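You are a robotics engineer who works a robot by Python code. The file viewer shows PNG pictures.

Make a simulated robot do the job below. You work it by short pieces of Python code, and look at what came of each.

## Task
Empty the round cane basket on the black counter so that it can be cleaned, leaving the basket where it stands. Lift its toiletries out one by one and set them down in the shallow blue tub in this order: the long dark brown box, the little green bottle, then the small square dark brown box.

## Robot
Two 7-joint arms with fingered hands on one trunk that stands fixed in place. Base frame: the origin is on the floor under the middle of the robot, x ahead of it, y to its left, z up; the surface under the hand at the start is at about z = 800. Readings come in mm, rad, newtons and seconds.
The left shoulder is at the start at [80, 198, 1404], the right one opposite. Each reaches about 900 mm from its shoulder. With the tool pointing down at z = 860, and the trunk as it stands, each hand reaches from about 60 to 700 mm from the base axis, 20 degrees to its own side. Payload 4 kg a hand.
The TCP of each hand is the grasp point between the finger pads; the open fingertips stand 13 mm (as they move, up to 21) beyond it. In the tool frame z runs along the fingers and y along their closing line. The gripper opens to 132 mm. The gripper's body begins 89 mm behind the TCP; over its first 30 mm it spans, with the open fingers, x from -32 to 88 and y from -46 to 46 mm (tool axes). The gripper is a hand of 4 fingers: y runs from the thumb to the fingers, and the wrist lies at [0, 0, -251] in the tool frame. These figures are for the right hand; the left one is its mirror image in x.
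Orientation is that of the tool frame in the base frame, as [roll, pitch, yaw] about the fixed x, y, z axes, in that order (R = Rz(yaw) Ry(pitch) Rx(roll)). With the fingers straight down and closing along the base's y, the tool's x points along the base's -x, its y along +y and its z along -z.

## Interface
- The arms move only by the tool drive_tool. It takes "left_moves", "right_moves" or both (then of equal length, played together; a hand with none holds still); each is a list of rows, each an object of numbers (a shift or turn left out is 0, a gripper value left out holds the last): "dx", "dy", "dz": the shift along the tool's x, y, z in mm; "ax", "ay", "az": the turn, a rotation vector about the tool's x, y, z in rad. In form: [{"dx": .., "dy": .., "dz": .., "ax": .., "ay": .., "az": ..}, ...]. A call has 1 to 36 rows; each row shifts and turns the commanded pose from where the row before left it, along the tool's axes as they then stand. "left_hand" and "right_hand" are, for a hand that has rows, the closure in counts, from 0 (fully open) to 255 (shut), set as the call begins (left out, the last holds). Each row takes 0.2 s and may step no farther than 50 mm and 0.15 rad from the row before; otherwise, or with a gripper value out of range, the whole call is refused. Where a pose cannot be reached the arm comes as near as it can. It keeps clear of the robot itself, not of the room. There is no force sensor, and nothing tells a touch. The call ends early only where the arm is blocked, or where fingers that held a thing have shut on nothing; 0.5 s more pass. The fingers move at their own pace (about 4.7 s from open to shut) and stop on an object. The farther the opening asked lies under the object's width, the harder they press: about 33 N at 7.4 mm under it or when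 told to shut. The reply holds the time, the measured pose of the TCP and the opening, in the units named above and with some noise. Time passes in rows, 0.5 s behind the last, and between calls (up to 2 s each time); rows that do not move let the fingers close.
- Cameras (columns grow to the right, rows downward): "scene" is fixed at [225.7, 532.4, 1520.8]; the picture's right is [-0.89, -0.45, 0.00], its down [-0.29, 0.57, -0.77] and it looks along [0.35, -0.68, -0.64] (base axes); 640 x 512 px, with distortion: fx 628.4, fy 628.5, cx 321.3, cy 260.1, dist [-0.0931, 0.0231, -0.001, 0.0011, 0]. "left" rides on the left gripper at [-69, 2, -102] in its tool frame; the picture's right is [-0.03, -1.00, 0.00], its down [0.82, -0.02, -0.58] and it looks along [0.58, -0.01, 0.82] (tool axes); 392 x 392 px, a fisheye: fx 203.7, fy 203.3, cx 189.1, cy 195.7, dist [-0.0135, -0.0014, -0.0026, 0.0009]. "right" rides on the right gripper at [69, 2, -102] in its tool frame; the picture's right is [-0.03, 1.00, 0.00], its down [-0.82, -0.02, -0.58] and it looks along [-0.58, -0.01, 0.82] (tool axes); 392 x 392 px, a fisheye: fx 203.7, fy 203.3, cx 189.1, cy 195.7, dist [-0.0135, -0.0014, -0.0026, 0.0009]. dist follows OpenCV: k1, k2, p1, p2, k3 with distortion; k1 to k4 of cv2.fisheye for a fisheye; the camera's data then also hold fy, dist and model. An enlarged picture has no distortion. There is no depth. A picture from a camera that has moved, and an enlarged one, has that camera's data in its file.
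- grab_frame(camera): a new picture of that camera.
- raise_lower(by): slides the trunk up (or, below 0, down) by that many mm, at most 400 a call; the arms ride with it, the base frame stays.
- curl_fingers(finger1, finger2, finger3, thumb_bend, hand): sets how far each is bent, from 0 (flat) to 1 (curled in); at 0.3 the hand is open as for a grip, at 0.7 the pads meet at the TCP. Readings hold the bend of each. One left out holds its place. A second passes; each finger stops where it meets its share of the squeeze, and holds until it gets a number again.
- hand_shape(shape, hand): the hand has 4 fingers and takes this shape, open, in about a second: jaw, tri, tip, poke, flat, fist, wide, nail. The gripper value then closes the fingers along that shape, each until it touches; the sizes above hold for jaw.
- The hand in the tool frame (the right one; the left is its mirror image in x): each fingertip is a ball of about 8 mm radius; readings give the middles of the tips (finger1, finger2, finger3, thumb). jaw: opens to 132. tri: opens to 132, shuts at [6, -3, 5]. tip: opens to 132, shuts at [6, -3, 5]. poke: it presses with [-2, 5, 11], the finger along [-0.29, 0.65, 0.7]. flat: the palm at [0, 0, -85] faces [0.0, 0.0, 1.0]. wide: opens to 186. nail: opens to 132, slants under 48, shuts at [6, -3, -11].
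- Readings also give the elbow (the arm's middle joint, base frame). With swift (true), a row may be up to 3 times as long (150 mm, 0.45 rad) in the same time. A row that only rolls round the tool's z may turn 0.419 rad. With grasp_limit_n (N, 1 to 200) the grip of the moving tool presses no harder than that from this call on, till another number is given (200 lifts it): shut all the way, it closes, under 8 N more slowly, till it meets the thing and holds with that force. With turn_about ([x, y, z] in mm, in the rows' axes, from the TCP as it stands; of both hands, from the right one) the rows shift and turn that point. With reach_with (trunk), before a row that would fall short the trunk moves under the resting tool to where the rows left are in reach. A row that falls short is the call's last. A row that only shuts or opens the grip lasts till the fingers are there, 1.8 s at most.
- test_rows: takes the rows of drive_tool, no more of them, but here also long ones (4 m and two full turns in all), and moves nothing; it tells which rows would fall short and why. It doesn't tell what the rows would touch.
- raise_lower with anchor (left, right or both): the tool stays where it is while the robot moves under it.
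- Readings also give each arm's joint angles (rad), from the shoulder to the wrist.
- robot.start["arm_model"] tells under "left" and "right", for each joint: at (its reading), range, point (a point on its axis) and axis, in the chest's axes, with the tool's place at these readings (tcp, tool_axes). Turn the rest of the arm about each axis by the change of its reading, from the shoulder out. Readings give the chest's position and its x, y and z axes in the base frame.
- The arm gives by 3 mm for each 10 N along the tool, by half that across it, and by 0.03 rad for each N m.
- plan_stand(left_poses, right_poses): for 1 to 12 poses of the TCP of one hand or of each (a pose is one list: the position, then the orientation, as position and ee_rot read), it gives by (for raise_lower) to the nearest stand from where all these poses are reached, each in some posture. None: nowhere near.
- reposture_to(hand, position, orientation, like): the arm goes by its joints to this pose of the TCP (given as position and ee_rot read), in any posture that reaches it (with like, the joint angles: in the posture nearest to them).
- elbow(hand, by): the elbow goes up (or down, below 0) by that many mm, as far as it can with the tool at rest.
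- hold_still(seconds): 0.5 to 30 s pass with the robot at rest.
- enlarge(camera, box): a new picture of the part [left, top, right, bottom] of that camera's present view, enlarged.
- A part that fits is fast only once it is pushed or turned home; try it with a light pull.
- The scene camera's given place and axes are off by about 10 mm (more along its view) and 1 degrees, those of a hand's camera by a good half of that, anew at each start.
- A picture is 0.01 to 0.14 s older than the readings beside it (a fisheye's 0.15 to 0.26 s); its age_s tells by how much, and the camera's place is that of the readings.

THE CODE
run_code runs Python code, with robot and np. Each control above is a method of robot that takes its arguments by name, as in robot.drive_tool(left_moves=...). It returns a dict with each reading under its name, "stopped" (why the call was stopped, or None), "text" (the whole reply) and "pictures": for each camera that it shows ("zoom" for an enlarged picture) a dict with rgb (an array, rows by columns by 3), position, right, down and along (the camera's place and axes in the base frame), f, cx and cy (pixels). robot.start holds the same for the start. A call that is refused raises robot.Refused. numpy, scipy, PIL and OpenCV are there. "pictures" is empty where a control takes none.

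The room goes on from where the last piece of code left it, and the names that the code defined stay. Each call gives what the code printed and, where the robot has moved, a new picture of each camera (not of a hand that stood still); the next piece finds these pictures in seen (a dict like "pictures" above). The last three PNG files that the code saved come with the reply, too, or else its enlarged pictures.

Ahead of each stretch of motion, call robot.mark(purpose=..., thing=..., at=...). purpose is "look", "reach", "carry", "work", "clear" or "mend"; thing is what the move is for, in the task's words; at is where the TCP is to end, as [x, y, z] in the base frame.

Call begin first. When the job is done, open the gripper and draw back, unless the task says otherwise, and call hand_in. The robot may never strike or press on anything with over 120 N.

Request:
begin()

```text
The code runs in /workdir/runs/start0.
clock: 0.0
left_position: [622.8, 127.2, 1174.0]
left_ee_rot: [-3.14, -0.001, 3.142]
left_width: 131.9
left_shape: jaw
left_bend: [0.3, 0.3, 0.3, 0.3]
left_fingertips: [[-17.8, 73.8, 4.3], [17.7, 74.4, 5.1], [18.3, -73.9, 4.6], [-17.9, -73.7, 5.7]]
left_joint angles: [-0.129, 0.597, 1.173, 0.225, 2.032, 2.655, -2.552]
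left_elbow: [328.1, 166.8, 1336.3]
right_position: [328.7, -209.6, 1065.2]
right_ee_rot: [-3.141, -0.001, -3.141]
right_width: 132.0
right_shape: jaw
right_bend: [0.3, 0.3, 0.3, 0.3]
right_fingertips: [[18.3, 73.4, 5.3], [-17.6, 74.2, 5.4], [-17.8, -73.5, 5.0], [18.7, -73.7, 4.9]]
right_joint angles: [0.047, -1.15, 1.656, 1.555, 1.847, 2.861, 0.229]
right_elbow: [42.1, -197.6, 1206.2]
trunk travel left (down, up): [-814.0, 26.0]
chest position: [1.9, -1.0, 1403.4]
chest axes: [[1.0, 0.0, -0.002], [0.0, 1.0, 0.0002], [0.002, -0.0002, 1.0]]
at 0 s; pictures: scene, right, left
```

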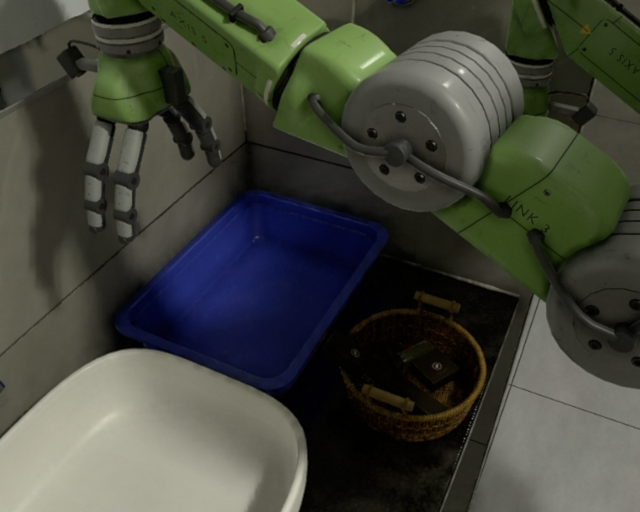

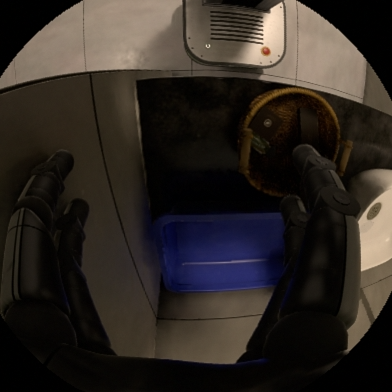

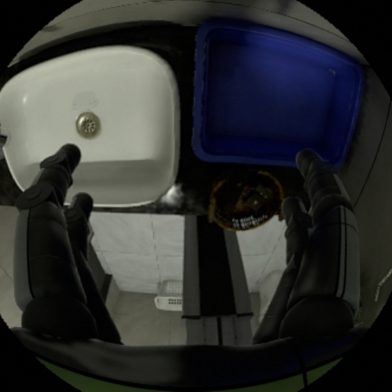

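```python
from PIL import Image
import cv2
print(robot.start.keys())
for k,v in robot.start['pictures'].items():
    print(k,{a:(b if a!='rgb' else b.shape) for a,b in v.items()})
print(robot.start['arm_model'])
def bright(rgb,g=0.55):
    return (255*(rgb/255.)**g).astype(np.uint8)
z1=robot.enlarge(camera='scene',box=[320,280,500,460])['pictures']['zoom']
z2=robot.enlarge(camera='right',box=[225,75,360,210])['pictures']['zoom']
z3=robot.enlarge(camera='left',box=[195,150,295,250])['pictures']['zoom']
for i,z in enumerate([z1,z2,z3]):
    print({a:(b if a!='rgb' else b.shape) for a,b in z.items()})
    Image.fromarray(bright(z['rgb'])).save(f'z{i+1}.png')
```

```text
dict_keys(['stopped', 'text', 'clock', 'left_position', 'left_ee_rot', 'left_width', 'left_shape', 'left_bend', 'left_fingertips', 'left_joint angles', 'left_elbow', 'right_position', 'right_ee_rot', 'right_width', 'right_shape', 'right_bend', 'right_fingertips', 'right_joint angles', 'right_elbow', 'trunk travel left (down, up)', 'chest position', 'chest axes', 'pictures', 'arm_model'])
scene {'position': array([ 225.7,  532.4, 1520.8]), 'right': array([-0.8918, -0.4523,  0.    ]), 'down': array([-0.2898,  0.5713, -0.7679]), 'along': array([ 0.3473, -0.6848, -0.6406]), 'f': 628.4, 'cx': 321.3, 'cy': 260.1, 'fy': 628.5, 'dist': array([-0.0931,  0.0231, -0.001 ,  0.0011,  0.    ]), 'model': 'radial', 'age_s': 0.103, 'rgb': (512, 640, 3)}
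right {'position': array([ 259.2, -207.6, 1168.8]), 'right': array([0.0251, 0.9997, 0.0012]), 'down': array([ 0.816 , -0.0212,  0.5778]), 'along': array([ 0.5776, -0.0136, -0.8162]), 'f': 203.7, 'cx': 189.1, 'cy': 195.7, 'fy': 203.3, 'dist': array([-0.0135, -0.0014, -0.0026,  0.0009]), 'model': 'fisheye', 'age_s': 0.214, 'rgb': (392, 392, 3)}
left {'position': array([ 692.8,  129.9, 1276.2]), 'right': array([ 0.0266, -0.9997, -0.001 ]), 'down': array([-0.815 , -0.0222,  0.5789]), 'along': array([-0.5787, -0.0146, -0.8154]), 'f': 203.7, 'cx': 189.1, 'cy': 195.7, 'fy': 203.3, 'dist': array([-0.0135, -0.0014, -0.0026,  0.0009]), 'model': 'fisheye', 'age_s': 0.244, 'rgb': (392, 392, 3)}
{'left': {'at': [-0.12915, 0.5976, 1.17338, 0.22602, 2.03156, 2.65482, -2.55167], 'range': [[-1.8675, 1.8675], [-1.15192, 2.16421], [-0.45379, 1.65806], [0.03491, 2.56563], [-2.86234, 2.86234], [-2.86234, 2.86234], [-3.00197, 3.00197]], 'point': [[77.0, 197.9, 100.3], [77.2, 197.9, 0.2], [171.2, 185.6, -138.4], [327.1, 165.4, -69.4], [430.1, 152.0, -61.6], [617.2, 127.7, 24.6], [617.4, 127.7, -45.4]], 'axis': [[-0.002, 0.0002, 1.0], [-0.1288, -0.9917, 0.0], [-0.1288, -0.9917, 0.0], [-0.1288, -0.9917, 0.0], [-0.9021, 0.1172, -0.4153], [-0.721, 0.4819, 0.4979], [-0.003, 0.0003, 1.0]], 'slides': [False, False, False, False, False, False, False], 'tcp': [618.0, 127.6, -226.8], 'tool_axes': [[-1.0, 0.0001, -0.0029], [0.0001, 1.0, -0.0003], [0.003, -0.0003, -1.0]]}, 'right': {'at': [0.0473, -1.15, 1.65579, 1.55561, 1.84726, 2.8599, 0.22916], 'range': [[-1.8675, 1.8675], [-1.15192, 2.16421], [-0.45379, 1.65806], [0.03491, 2.56563], [-2.86234, 2.86234], [-2.86234, 2.86234], [-3.00197, 3.00197]], 'point': [[77.0, -197.2, 100.4], [77.2, -197.2, 0.3], [-75.8, -190.0, -68.6], [37.2, -195.3, -197.8], [140.2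, -200.2, -183.3], [322.8, -208.8, -85.2], [323.0, -208.8, -155.2]], 'axis': [[0.002, -0.0002, -1.0], [-0.0473, -0.9989, 0.0001], [-0.0473, -0.9989, 0.0001], [-0.0473, -0.9989, 0.0001], [0.8801, -0.0416, 0.473], [0.845, 0.1965, -0.4974], [0.0033, -0.0002, -1.0]], 'slides': [False, False, False, False, False, False, False], 'tcp': [323.6, -208.9, -336.6], 'tool_axes': [[-1.0, 0.0, -0.0033], [0.0001, 1.0, -0.0002], [0.0033, -0.0002, -1.0]]}}
{'position': array([ 225.7,  532.4, 1520.8]), 'right': array([-0.8918, -0.4523,  0.    ]), 'down': array([-0.2898,  0.5713, -0.7679]), 'along': array([ 0.3473, -0.6848, -0.6406]), 'f': 1753.7, 'cx': 68.4, 'cy': -55.6, 'age_s': 0.103, 'rgb': (512, 640, 3)}
{'position': array([ 259.2, -207.6, 1168.8]), 'right': array([0.0251, 0.9997, 0.0012]), 'down': array([ 0.816 , -0.0212,  0.5778]), 'along': array([ 0.5776, -0.0136, -0.8162]), 'f': 317.3, 'cx': -56.8, 'cy': 339.3, 'age_s': 0.214, 'rgb': (392, 392, 3)}
{'position': array([ 692.8,  129.9, 1276.2]), 'right': array([ 0.0266, -0.9997, -0.001 ]), 'down': array([-0.815 , -0.0222,  0.5789]), 'along': array([-0.5787, -0.0146, -0.8154]), 'f': 696.0, 'cx': -20.5, 'cy': 178.3, 'age_s': 0.244, 'rgb': (392, 392, 3)}
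at 0 s; pictures: z1.png, z2.png, z3.png
```

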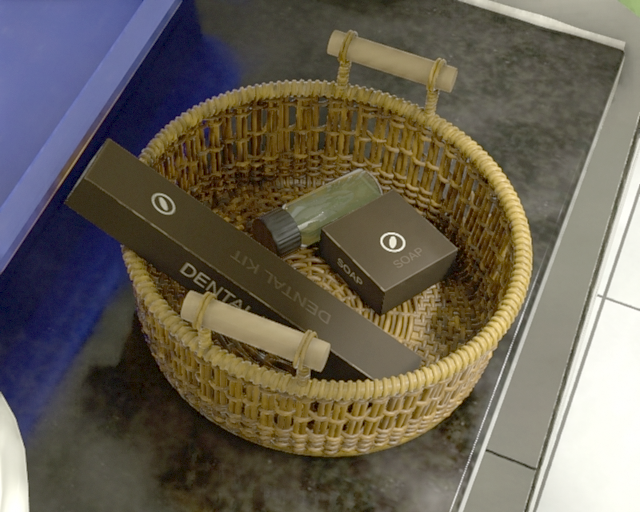

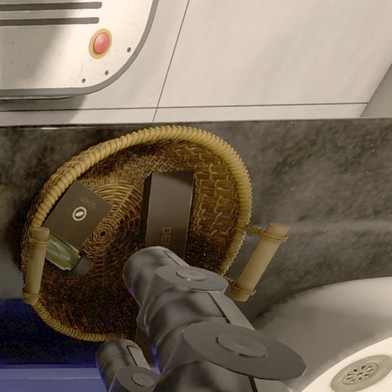

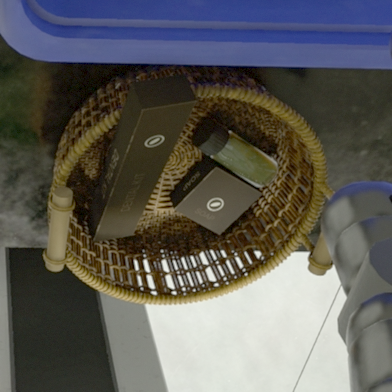

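```python
def ray(p,u,v):
    if 'dist' in p and p.get('dist') is not None:
        K=np.array([[p['f'],0,p['cx']],[0,p.get('fy',p['f']),p['cy']],[0,0,1.]])
        pt=np.array([[[u,v]]],float)
        if p['model']=='fisheye': n=cv2.fisheye.undistortPoints(pt,K,np.array(p['dist'],float))[0,0]
        else: n=cv2.undistortPoints(pt,K,np.array(p['dist'],float))[0,0]
    else: n=[(u-p['cx'])/p['f'],(v-p['cy'])/p['f']]
    d=n[0]*np.array(p['right'])+n[1]*np.array(p['down'])+np.array(p['along'])
    return np.array(p['position'],float),d/np.linalg.norm(d)
def proj(p,X):
    X=np.atleast_2d(np.array(X,float))-p['position']
    c=np.stack([X@p['right'],X@p['down'],X@p['along']],1)
    if 'dist' in p and p.get('dist') is not None:
        K=np.array([[p['f'],0,p['cx']],[0,p.get('fy',p['f']),p['cy']],[0,0,1.]])
        if p['model']=='fisheye': return cv2.fisheye.projectPoints(c[None],np.zeros(3),np.zeros(3),K,np.array(p['dist'],float))[0][0]
        return cv2.projectPoints(c,np.zeros(3),np.zeros(3),K,np.array(p['dist'],float))[0][:,0]
    return np.stack([p['cx']+p['f']*c[:,0]/c[:,2],p['cy']+p['f']*c[:,1]/c[:,2]],1)
def onz(p,u,v,z):
    o,d=ray(p,u,v); return o+d*(z-o[2])/d[2]
def tri(*obs):
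    A=np.zeros((3,3));b=np.zeros(3);rs=[]
    for p,u,v in obs:
        o,d=ray(p,u,v);M=np.eye(3)-np.outer(d,d);A+=M;b+=M@o;rs.append((o,M))
    X=np.linalg.solve(A,b)
    return X.round(1),[round(float(np.linalg.norm(M@(X-o))),1) for o,M in rs]
def save(z,name,s=2,g=0.6):
    im=Image.fromarray(bright(z['rgb'],g)); im=im.resize((im.width*s,im.height*s),Image.LANCZOS); im.save(name)
np.set_printoptions(suppress=True,precision=3)
save(z1,'z1.png');save(z2,'z2.png',3);save(z3,'z3.png',3)
```

```text
at 0 s; pictures: z1.png, z2.png, z3.png
```

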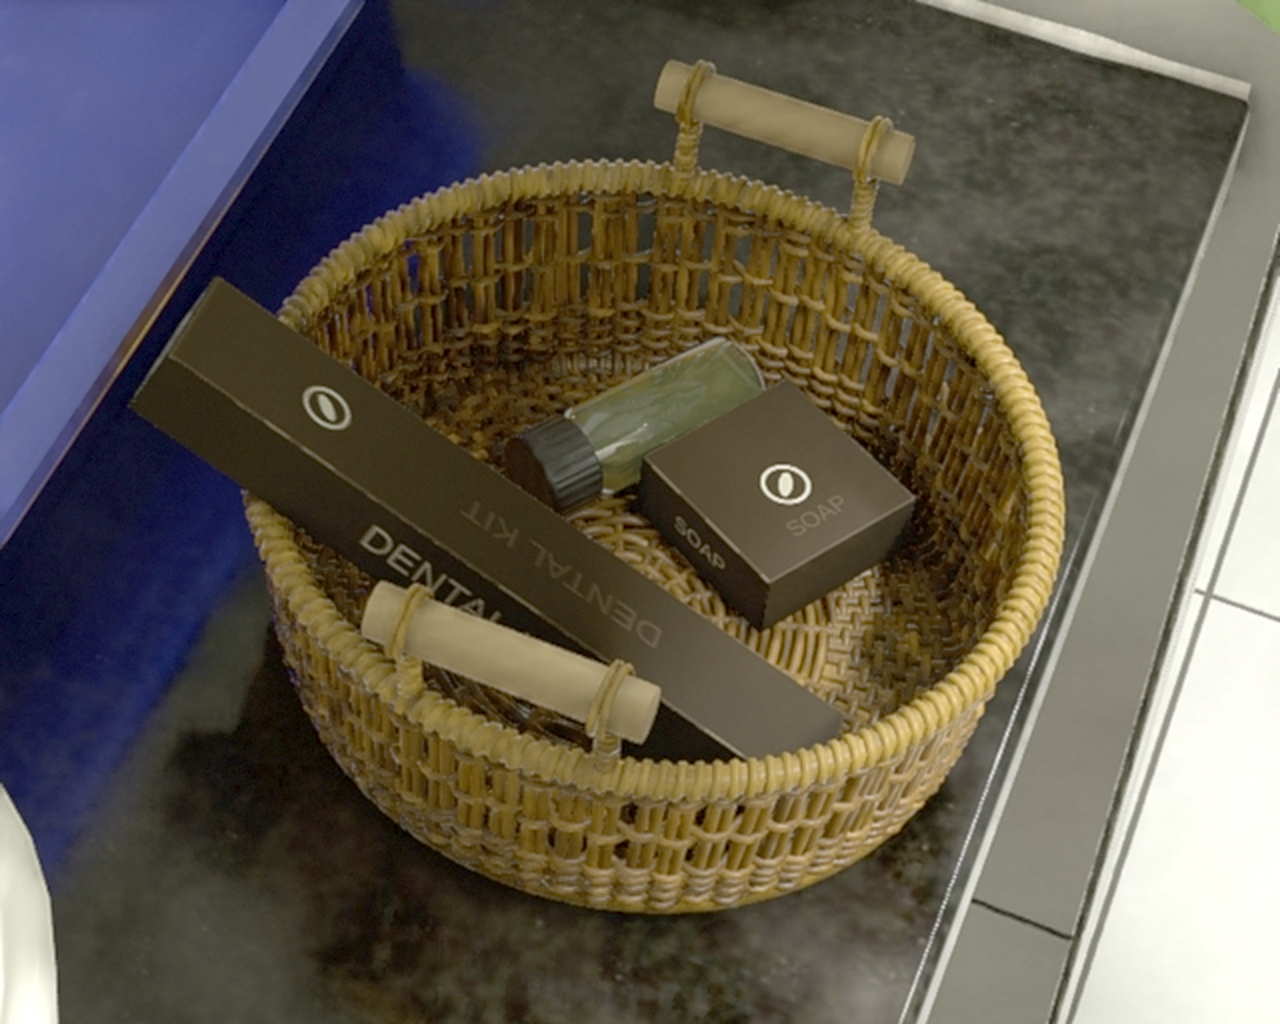

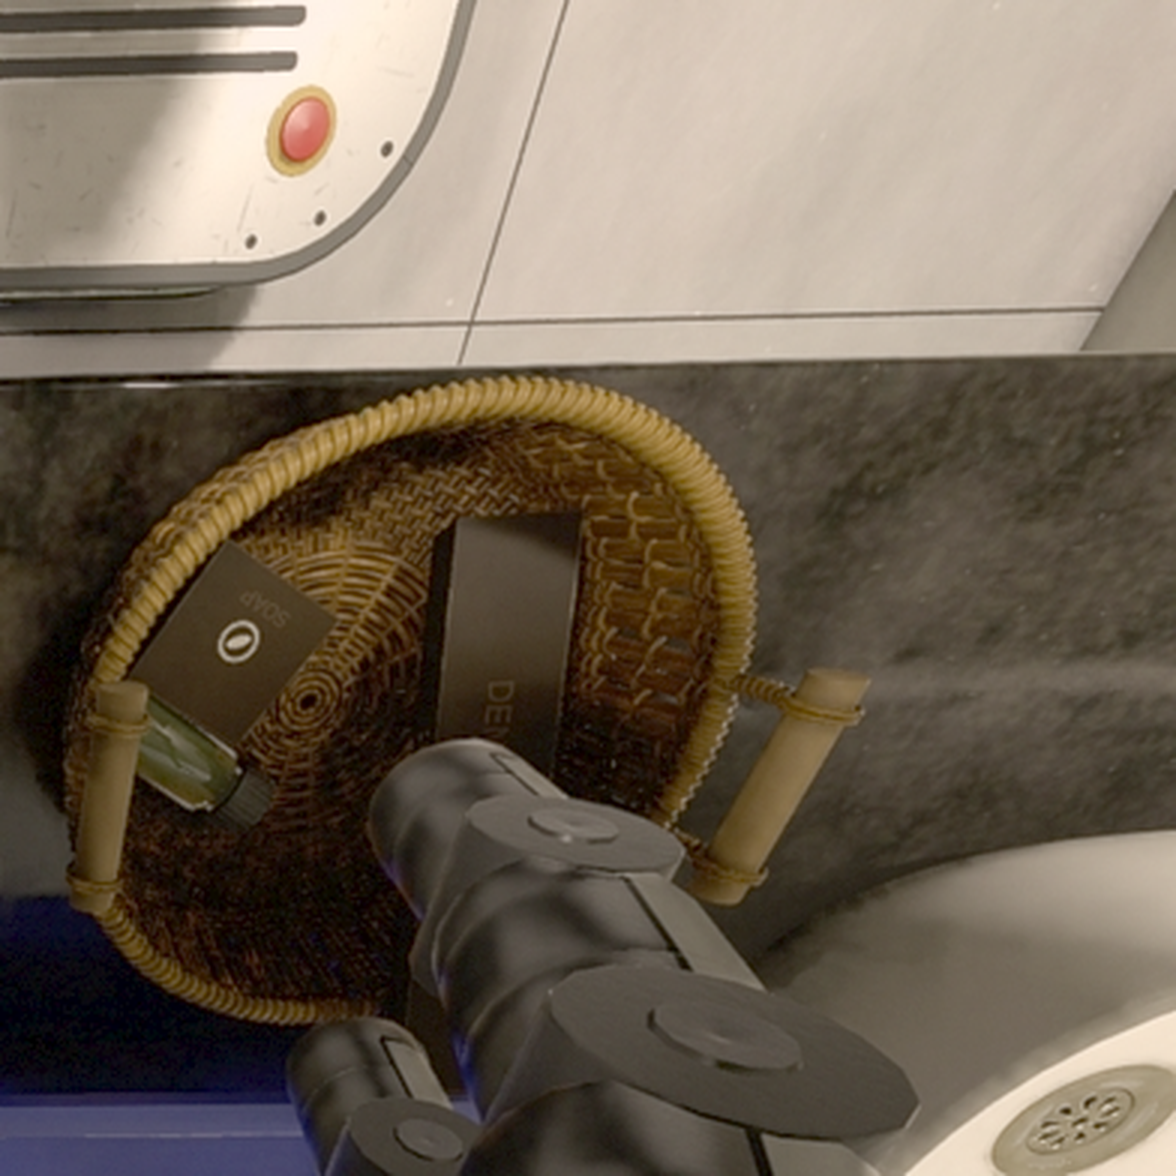

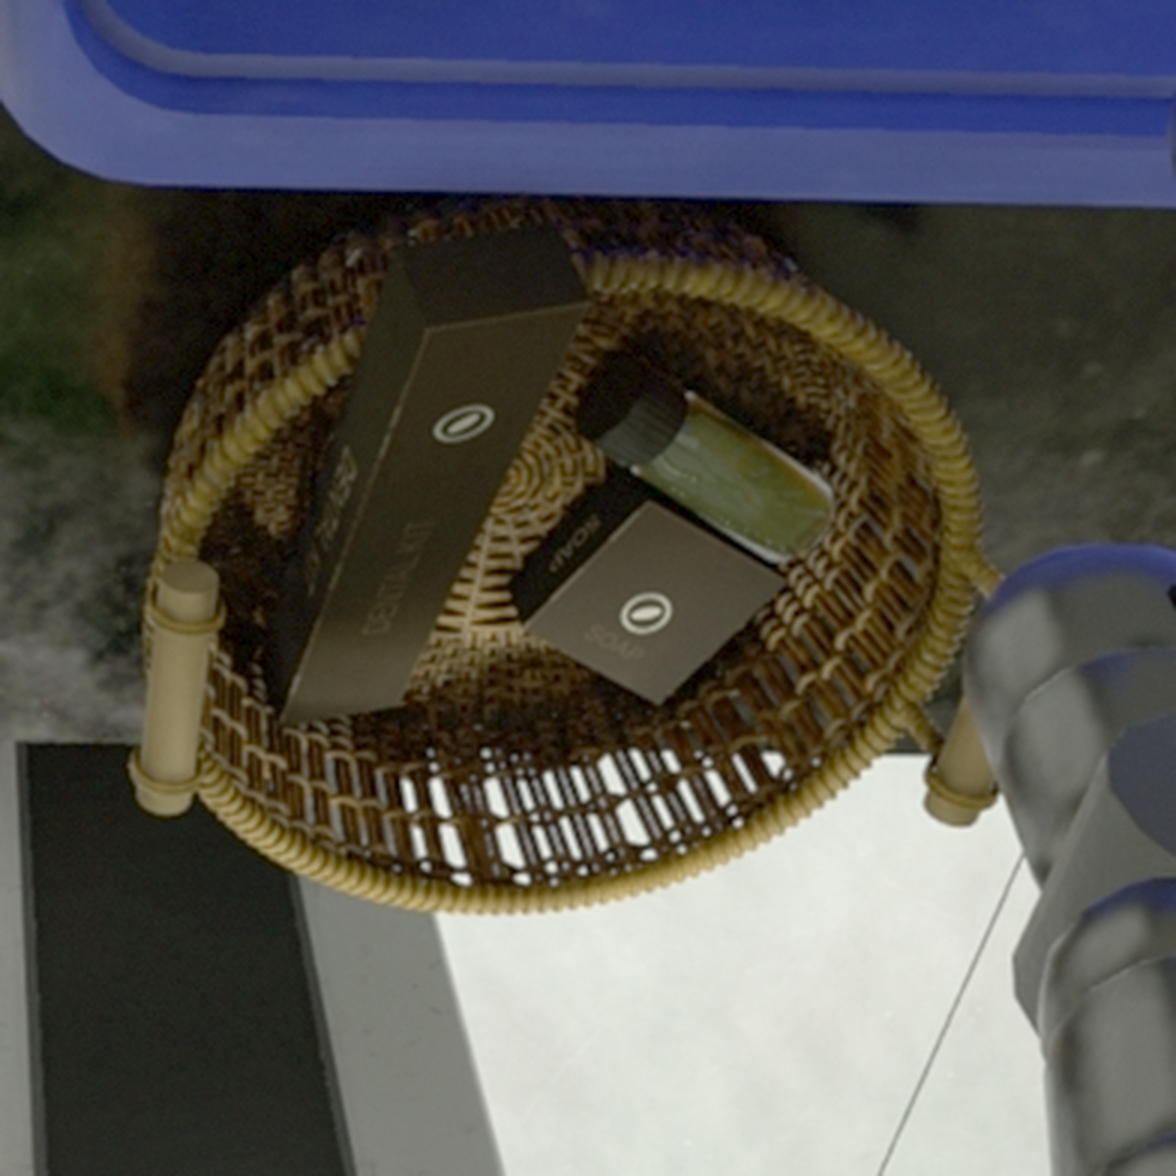

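```python
def S(z,s): return lambda u,v:(z,(u+.5)/s-.5,(v+.5)/s-.5)
A,B,C=S(z1,2),S(z2,3),S(z3,3)
pts={
'soaplogo':[A(786,484),B(238,641),C(647,612)],
'soap c1 (by cap)':[A(643,459),B(238,745),C(651,502)],
'soap c2 (near)':[A(769,584),B(337,618),C(523,630)],
'soap c3':[A(915,499),B(228,541),C(660,703)],
'soap c4':[A(786,379),B(131,672),C(783,577)],
'kit logo':[A(327,408),C(464,423)],
'kit hi +y':[A(168,354),C(428,330)],
'kit hi -y':[A(217,277),C(588,301)],
'kit hi +y low':[A(131,405),C(398,253)],
'kit lo -y':[A(843,716),B(457,518),C(402,705)],
'kit lo +y':[B(582,513),C(282,720)],
'handle+y x+ end':[A(372,610),B(717,893),C(188,578)],
'handle+y x- end':[A(648,713),B(838,682),C(163,800)],
'handle-y x- end':[A(905,160),B(122,692),C(952,810)],
'cap':[A(533,468),B(258,808),C(620,390)],
'basket centre':[B(311,701),C(517,487)],
}
for k,v in pts.items():
    print(k,*tri(*v))
    if len(v)==3: print('    ',tri(v[0],v[1]),tri(v[0],v[2]),tri(v[1],v[2]))
z4=robot.enlarge(camera='scene',box=[100,170,400,410])['pictures']['zoom']
z5=robot.enlarge(camera='left',box=[180,5,375,200])['pictures']['zoom']
z6=robot.enlarge(camera='right',box=[130,160,310,340])['pictures']['zoom']
save(z4,'z1.png');save(z5,'z2.png',3);save(z6,'z3.png',3)
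```

```text
soaplogo [347.5 -71.3 824.6] [2.8, 3.1, 3.8]
     (array([345.2, -70.2, 829.1]), [0.1, 0.1]) (array([347.3, -75.4, 820.3]), [2.1, 2.1]) (array([348.5, -70.1, 822.8]), [3.0, 3.0])
soap c1 (by cap) [383.9 -63.5 824.5] [2.7, 3.2, 3.9]
     (array([381.3, -62. , 828.7]), [0.3, 0.3]) (array([383.4, -68.2, 819.1]), [1.6, 1.6]) (array([385.4, -62.4, 823.6]), [3.2, 3.2])
soap c2 (near) [340.7 -38.9 824.4] [2.5, 2.7, 3.5]
     (array([338.7, -38.1, 828.4]), [0.0, 0.0]) (array([340.4, -42.2, 820.6]), [1.9, 1.9]) (array([341.6, -37.7, 822.9]), [2.7, 2.7])
soap c3 [316.1 -81.7 824.9] [2.3, 3.2, 3.7]
     (array([314.2, -80.3, 829.2]), [0.2, 0.2]) (array([315.8, -85.6, 820.8]), [1.7, 1.7]) (array([316.8, -80.7, 823.4]), [3.1, 3.1])
soap c4 [ 358.7 -106.4  822.9] [3.0, 4.0, 4.1]
     (array([ 355.9, -104.9,  828.4]), [1.1, 1.1]) (array([ 359.3, -110.5,  819.3]), [2.4, 2.4]) (array([ 359.3, -105.1,  820. ]), [3.5, 3.5])
kit logo [444.    4.  879.7] [2.3, 2.3]
kit hi +y [478.5  21.4 898.9] [2.2, 2.2]
kit hi -y [482.1 -13.2 891.4] [2.2, 2.2]
kit hi +y low [486.6  25.5 880.7] [2.5, 2.5]
kit lo -y [311.6  -9.3 823.8] [2.3, 3.7, 4.3]
     (array([309.5,  -8.1, 828.1]), [0.2, 0.2]) (array([311.3, -13.2, 818.9]), [1.8, 1.8]) (array([312.4,  -8.2, 822.5]), [3.8, 3.8])
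kit lo +y [311.1  26.7 829.2] [4.0, 4.0]
handle+y x+ end [407.8  67.3 897.3] [4.3, 3.7, 4.9]
     (array([404.8,  67.9, 901.4]), [2.1, 2.1]) (array([406.6,  63.3, 890.3]), [2.6, 2.6]) (array([410.8,  68.9, 897.4]), [3.4, 3.4])
handle+y x- end [342.   66.9 898.6] [3.5, 3.0, 4.1]
     (array([340. ,  67.4, 902.1]), [1.7, 1.7]) (array([340.6,  63.8, 893.3]), [2.3, 2.3]) (array([344.2,  68.2, 898.4]), [2.9, 2.9])
handle-y x- end [ 342.7 -128.6  894.2] [1.3, 2.3, 2.6]
     (array([ 341.2, -127.2,  896.7]), [0.2, 0.2]) (array([ 342.4, -132. ,  891.4]), [0.6, 0.6]) (array([ 343.4, -128.1,  893.6]), [2.3, 2.3])
cap [411.4 -50.1 819.3] [5.3, 5.3, 6.8]
     (array([406.3, -48.2, 826.8]), [0.7, 0.7]) (array([410.9, -58. , 809.7]), [3.4, 3.4]) (array([414.3, -47.9, 817.4]), [5.2, 5.2])
basket centre [376.2 -31.9 805.7] [4.4, 4.4]
at 0 s; pictures: z1.png, z2.png, z3.png
```

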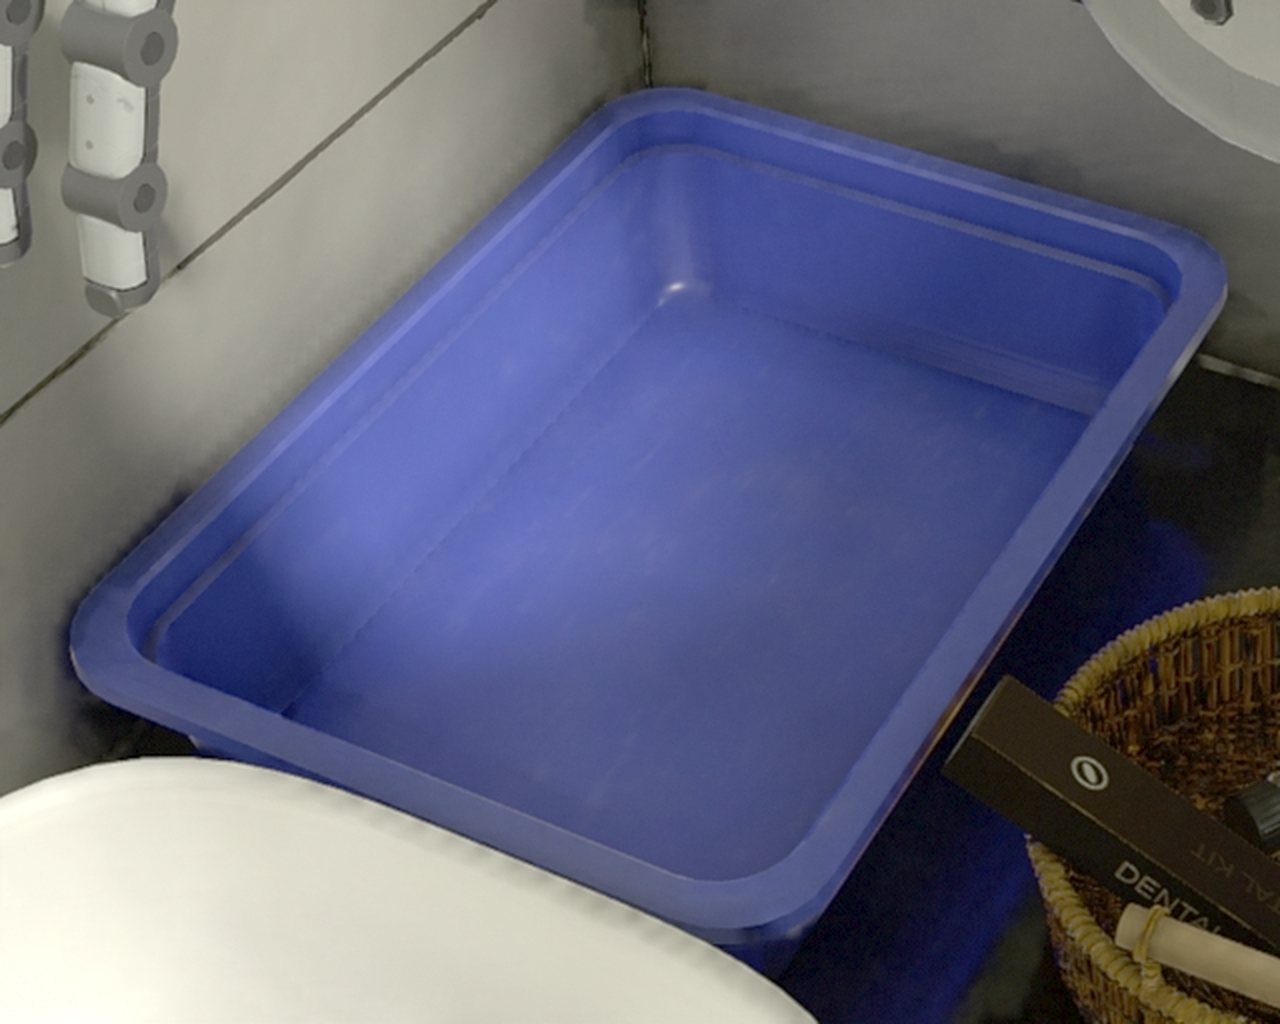

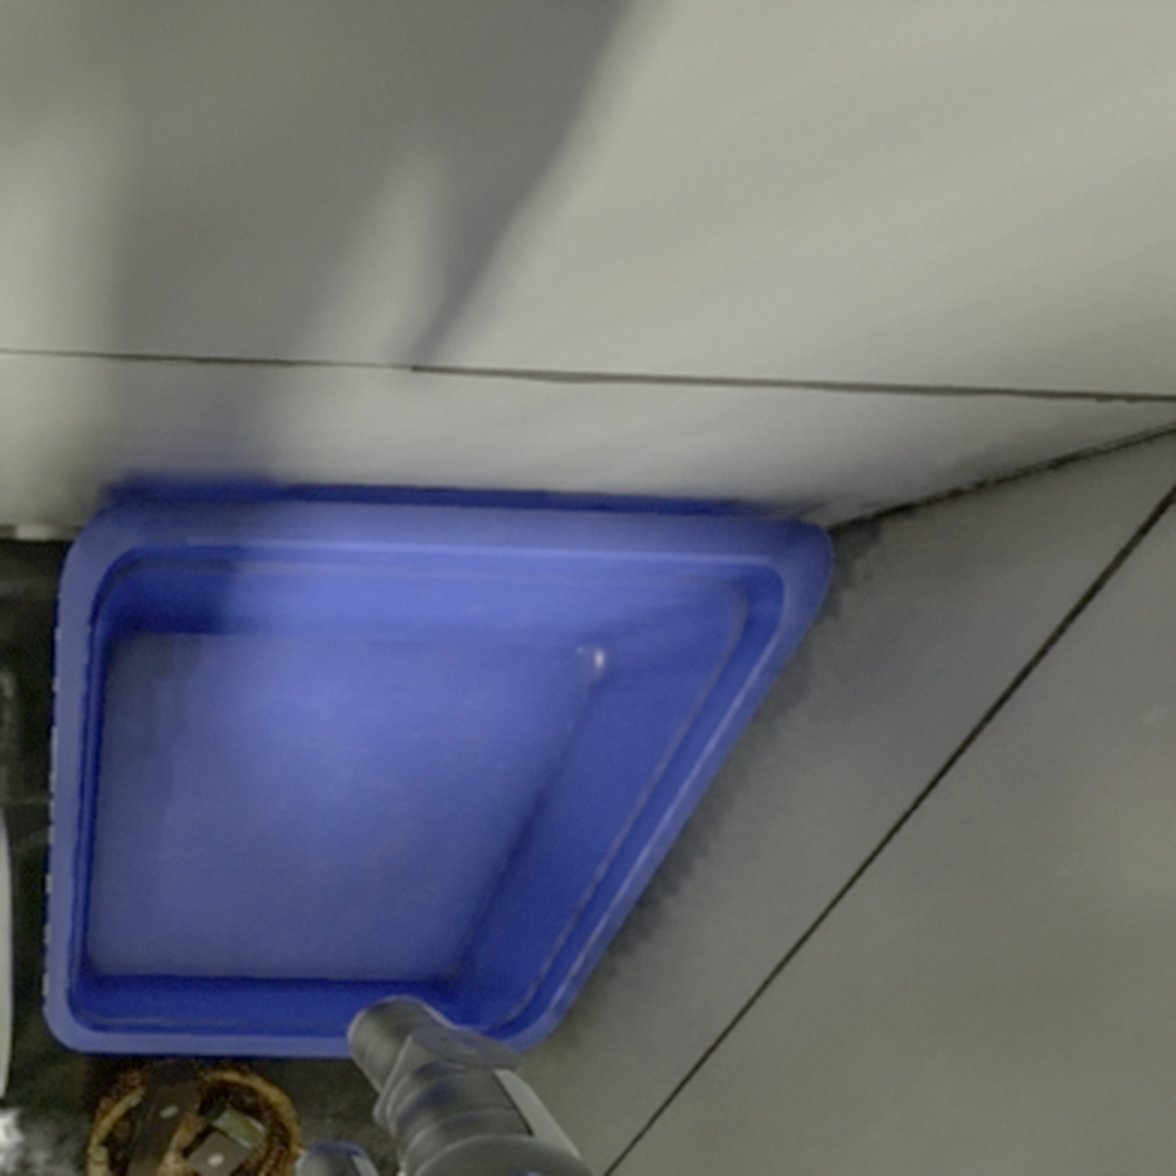

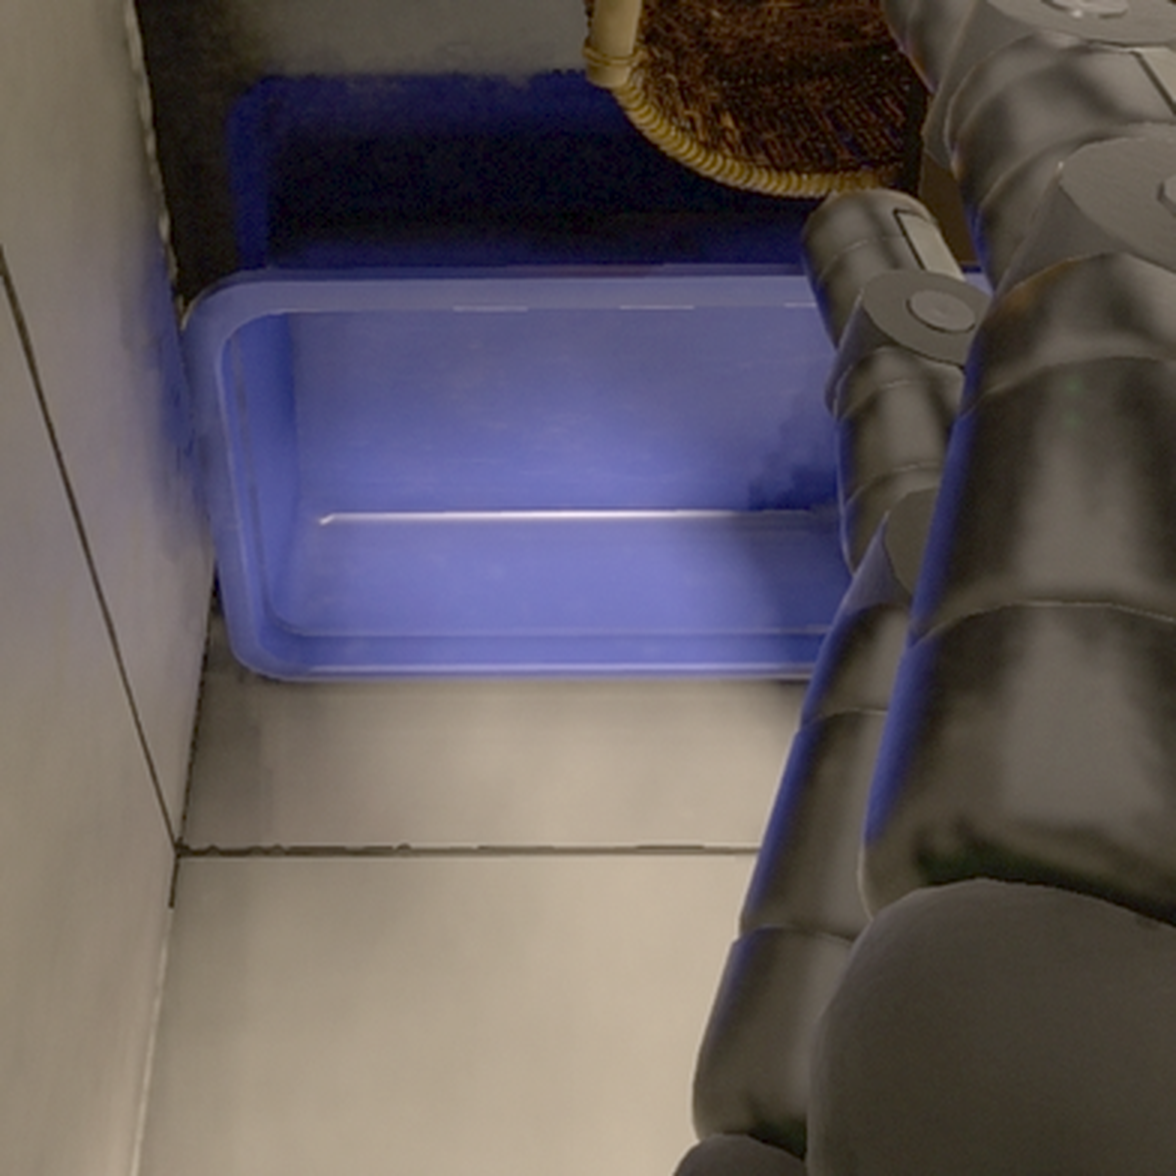

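```python
D,E,F=S(z4,2),S(z5,3),S(z6,3)
for z in [870,880,890,900]:
    print(z)
    for n,o in [('near outer scene',D(1070,540)),('near outer left',E(200,1056)),('near outer right',F(500,272)),('near inner scene',D(990,565)),('near inner right',F(500,308)),('far outer scene',D(380,340)),('far outer left',E(400,503)),('far outer right',F(500,680)),('+y outer left',E(52,800)),('+y outer scene',D(400,797)),('-y outer scene',D(940,158)),('-y outer left',E(700,790)),('-y outer right',F(207,500))]:
        print('   ',n,onz(*o,z).round())
for n,o in [('floor far',E(350,638)),('floor near',E(300,978)),('floor -y',E(530,810)),('floor far sc',D(500,478)),('floor -y sc',D(900,352)),('floor far right',F(550,512)),('floor -y right',F(298,420))]:
    print(n,onz(*o,803).round())
print('wall -y',onz(*F(155,150),800),onz(*D(1240,372),800),onz(*A(1248,100),800))
print('wall +x',onz(*E(30,538),800))
print('front edge',onz(*B(600,365),800),onz(*C(100,745),800),onz(*A(1060,600),800))
P=robot.start['pictures']
print('tile corner',tri((P['scene'],246,142),F(178,850)))
for k in P: save(P[k],f'f_{k}.png',2 if k=='scene' else 3)
```

```text
870
    near outer scene [ 499. -105.  870.]
    near outer left [496. -13. 870.]
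    near outer right [ 513. -152.  870.]
    near inner scene [519. -80. 870.]
    near inner right [ 533. -150.  870.]
    far outer scene [789. -86. 870.]
    far outer left [805. -51. 870.]
    far outer right [ 841. -130.  870.]
    +y outer left [674. 120. 870.]
    +y outer scene [642. 104. 870.]
    -y outer scene [ 650. -297.  870.]
    -y outer left [ 690. -293.  870.]
    -y outer right [ 660. -290.  870.]
880
    near outer scene [495. -95. 880.]
    near outer left [501.  -9. 880.]
    near outer right [ 504. -154.  880.]
    near inner scene [515. -71. 880.]
    near inner right [ 524. -152.  880.]
    far outer scene [781. -77. 880.]
    far outer left [802. -46. 880.]
    far outer right [ 822. -132.  880.]
    +y outer left [674. 120. 880.]
    +y outer scene [636. 110. 880.]
    -y outer scene [ 643. -284.  880.]
    -y outer left [ 690. -283.  880.]
    -y outer right [ 647. -287.  880.]
890
    near outer scene [491. -85. 890.]
    near outer left [505.  -6. 890.]
    near outer right [ 496. -155.  890.]
    near inner scene [510. -61. 890.]
    near inner right [ 515. -154.  890.]
    far outer scene [772. -67. 890.]
    far outer left [799. -42. 890.]
    far outer right [ 802. -135.  890.]
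    +y outer left [675. 120. 890.]
    +y outer scene [629. 117. 890.]
    -y outer scene [ 637. -271.  890.]
    -y outer left [ 690. -272.  890.]
    -y outer right [ 633. -285.  890.]
900
    near outer scene [487. -75. 900.]
    near outer left [510.  -2. 900.]
    near outer right [ 487. -157.  900.]
    near inner scene [506. -52. 900.]
    near inner right [ 506. -156.  900.]
    far outer scene [763. -58. 900.]
    far outer left [797. -38. 900.]
    far outer right [ 783. -138.  900.]
    +y outer left [675. 120. 900.]
    +y outer scene [623. 123. 900.]
    -y outer scene [ 630. -258.  900.]
    -y outer left [ 690. -262.  900.]
    -y outer right [ 620. -282.  900.]
floor far [765. -73. 803.]
floor near [ 542. -110.  803.]
floor -y [ 674. -244.  803.]
floor far sc [750. -99. 803.]
floor -y sc [ 642. -245.  803.]
floor far right [768. -95. 803.]
floor -y right [ 678. -248.  803.]
wall -y [ 493.985 -304.149  800.   ] [ 507.871 -301.701  800.   ] [ 275.537 -300.689  800.   ]
wall +x [804.431 137.032 800.   ]
front edge [270.562  38.541 800.   ] [278.981  71.016 800.   ] [274.559 -90.471 800.   ]
tile corner (array([ 803.7, -305.8,  966. ]), [7.0, 7.0])
at 0 s; pictures: f_scene.png, f_right.png, f_left.png
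```

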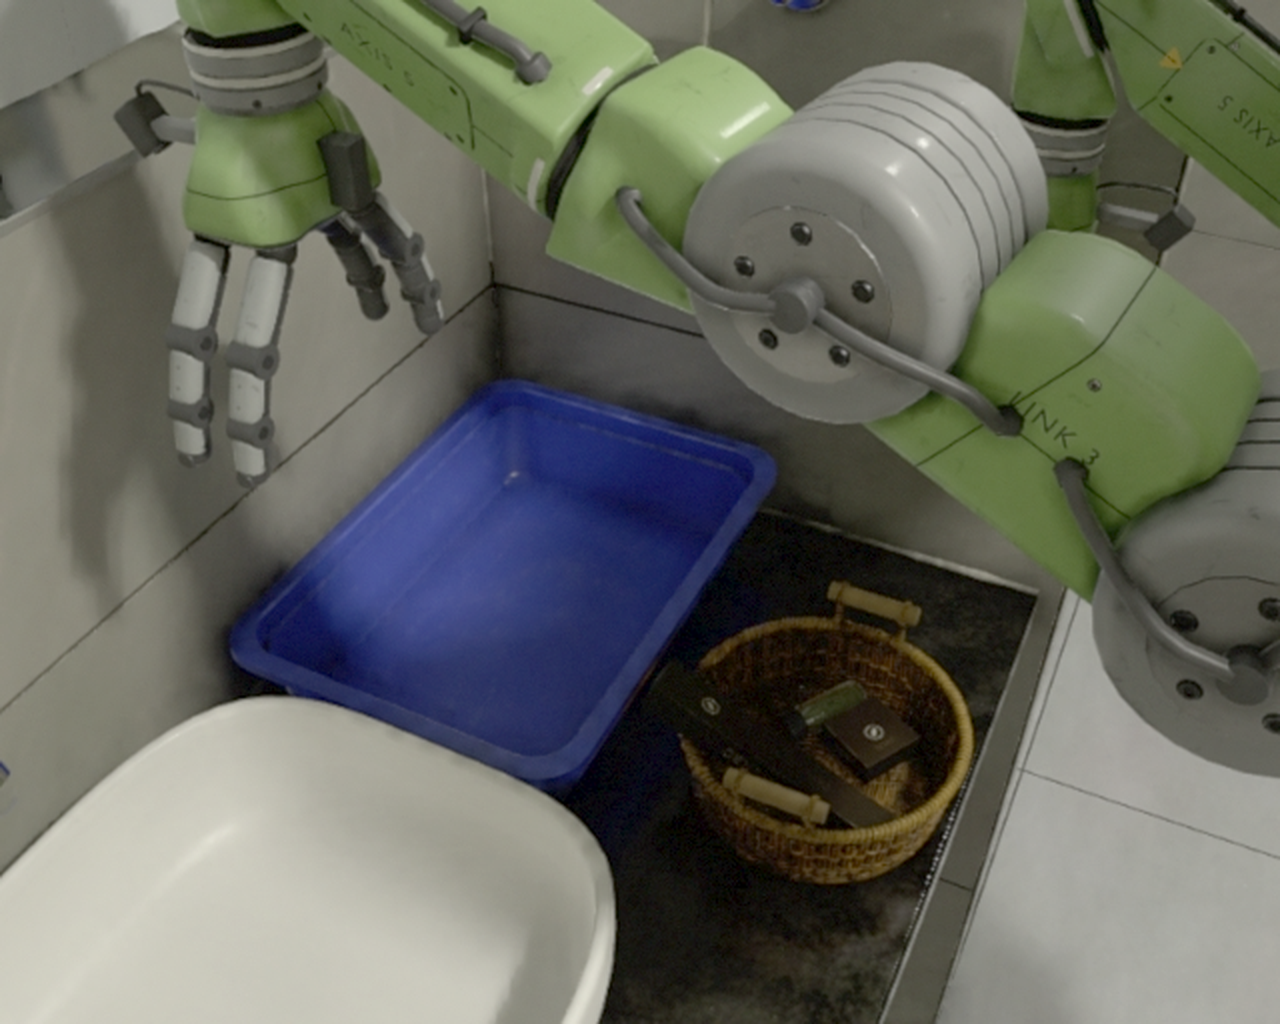

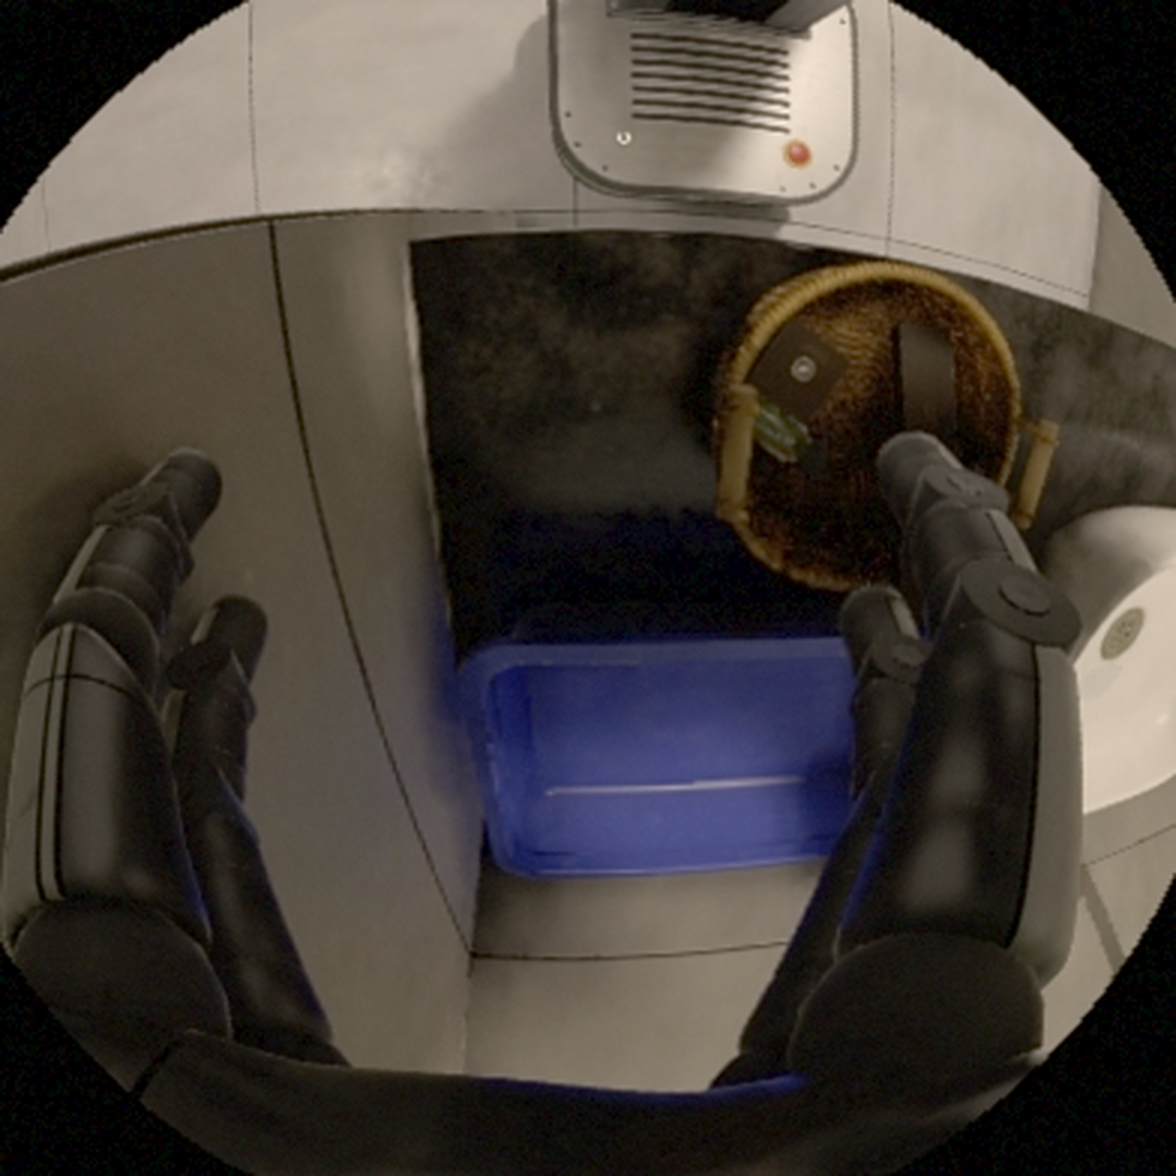

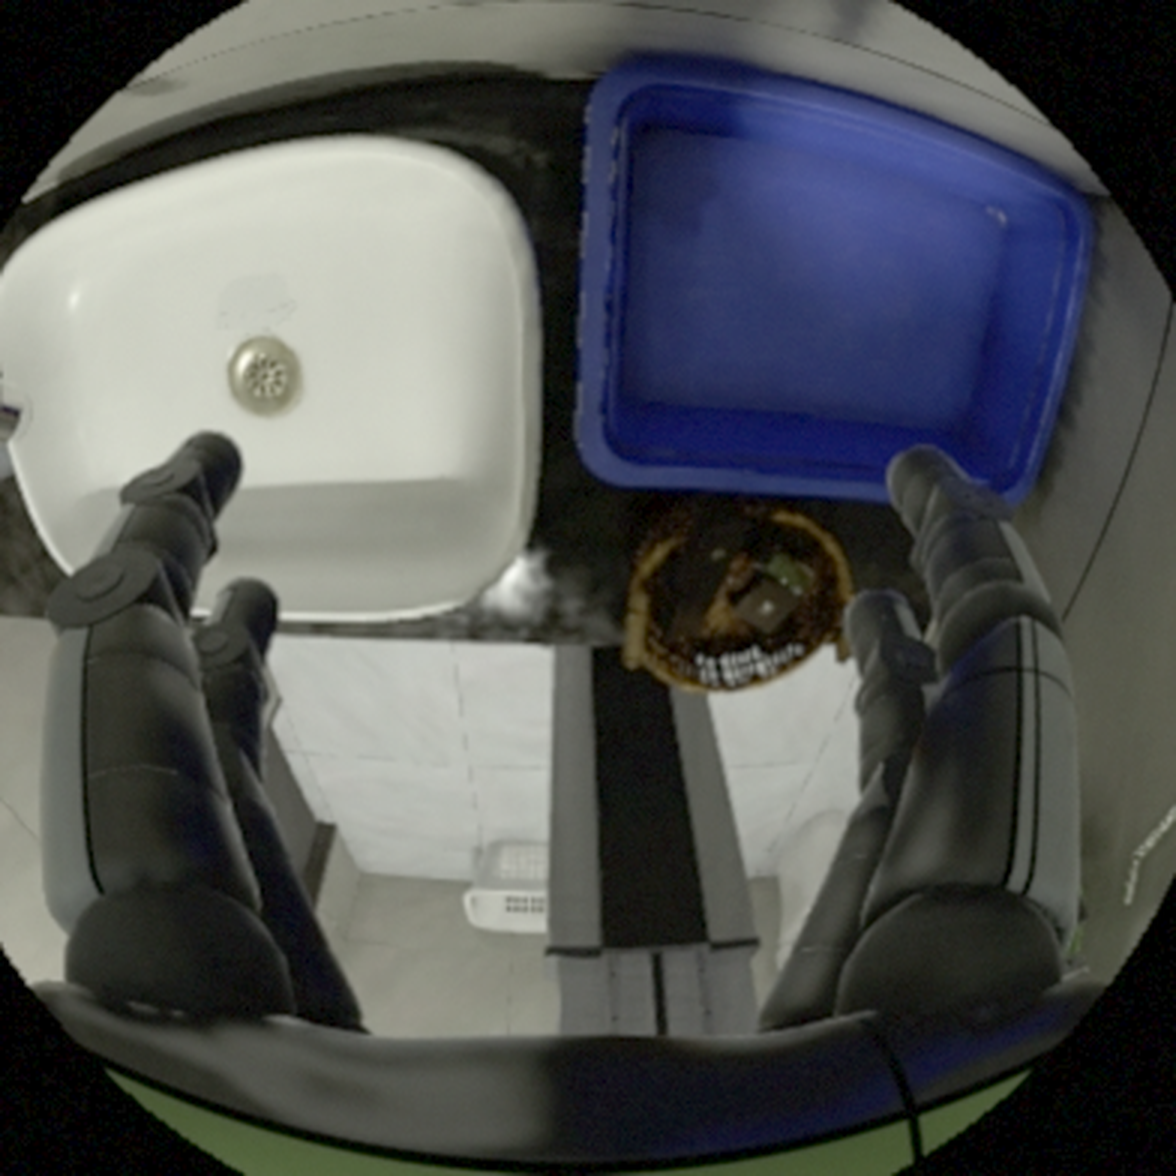

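```python
from scipy.spatial.transform import Rotation as Rot, Slerp
from scipy.interpolate import PchipInterpolator, CubicSpline
def Rm(e): return Rot.from_euler('xyz',e).as_matrix()
def eul(R): return Rot.from_matrix(R).as_euler('xyz')
def unit(v): v=np.array(v,float); return v/np.linalg.norm(v)
R0=np.diag([-1.,1,-1])
def Rz(d): return Rot.from_euler('z',d,degrees=True).as_matrix()
cmd=[np.array(robot.start['right_position'],float),Rm(robot.start['right_ee_rot'])]
def rows_from(poses,start=None):
    p,R=start if start is not None else cmd
    rows=[]
    for q,Q in poses:
        d=R.T@(np.array(q)-p); a=Rot.from_matrix(R.T@Q).as_rotvec()
        rows.append(dict(dx=float(d[0]),dy=float(d[1]),dz=float(d[2]),ax=float(a[0]),ay=float(a[1]),az=float(a[2])))
        p,R=np.array(q,float),Q
    return rows
ax_k=unit([169,0,73]); w=np.array([-2.,35.3,6.4]); w=unit(w-ax_k*(w@ax_k))
Rk=np.stack([-ax_k,w,np.cross(-ax_k,w)],1); print(Rk,eul(Rk))
gk=np.array([383,9,851.])
pre=gk-100*Rk[:,2]
t=robot.test_rows(right_moves=rows_from([(pre,Rk),(gk,Rk),(gk+[0,-10,100],Rk),([630,-40,950],R0),([630,-40,822],R0)]))
print(t['text'])
print(robot.plan_stand(right_poses=[list(gk)+list(eul(Rk)),[630,-40,822]+list(eul(R0)),list(pre)+list(eul(Rk))])['text'])
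o,d=ray(P['scene'],400,3); print(o+d*(-280-o[1])/d[1])
z=robot.enlarge(camera='scene',box=[340,0,460,96])['pictures']['zoom'];save(z,'z1.png',1)
```

```text
[[-0.918 -0.074  0.39 ]
 [-0.     0.983  0.186]
 [-0.397  0.17  -0.902]] [2.955 0.408 3.142]
right hand would fall short: row 5 (row 5: the arm is stretched; short by 22.0 mm and 0.0 rad; the last pose is in reach with the trunk moved by -150.0 mm; with reach_with the robot looks for a place from which the rows are in reach)
right fingertips at the last pose, as now bent (base frame): [[611.0, 34.0, 819.0], [647.0, 34.0, 819.0], [646.0, -114.0, 819.0], [610.0, -114.0, 819.0]]
by: -200.0
[ 519.626 -280.    1254.05 ]
at 0 s; pictures: scene, z1.png
```

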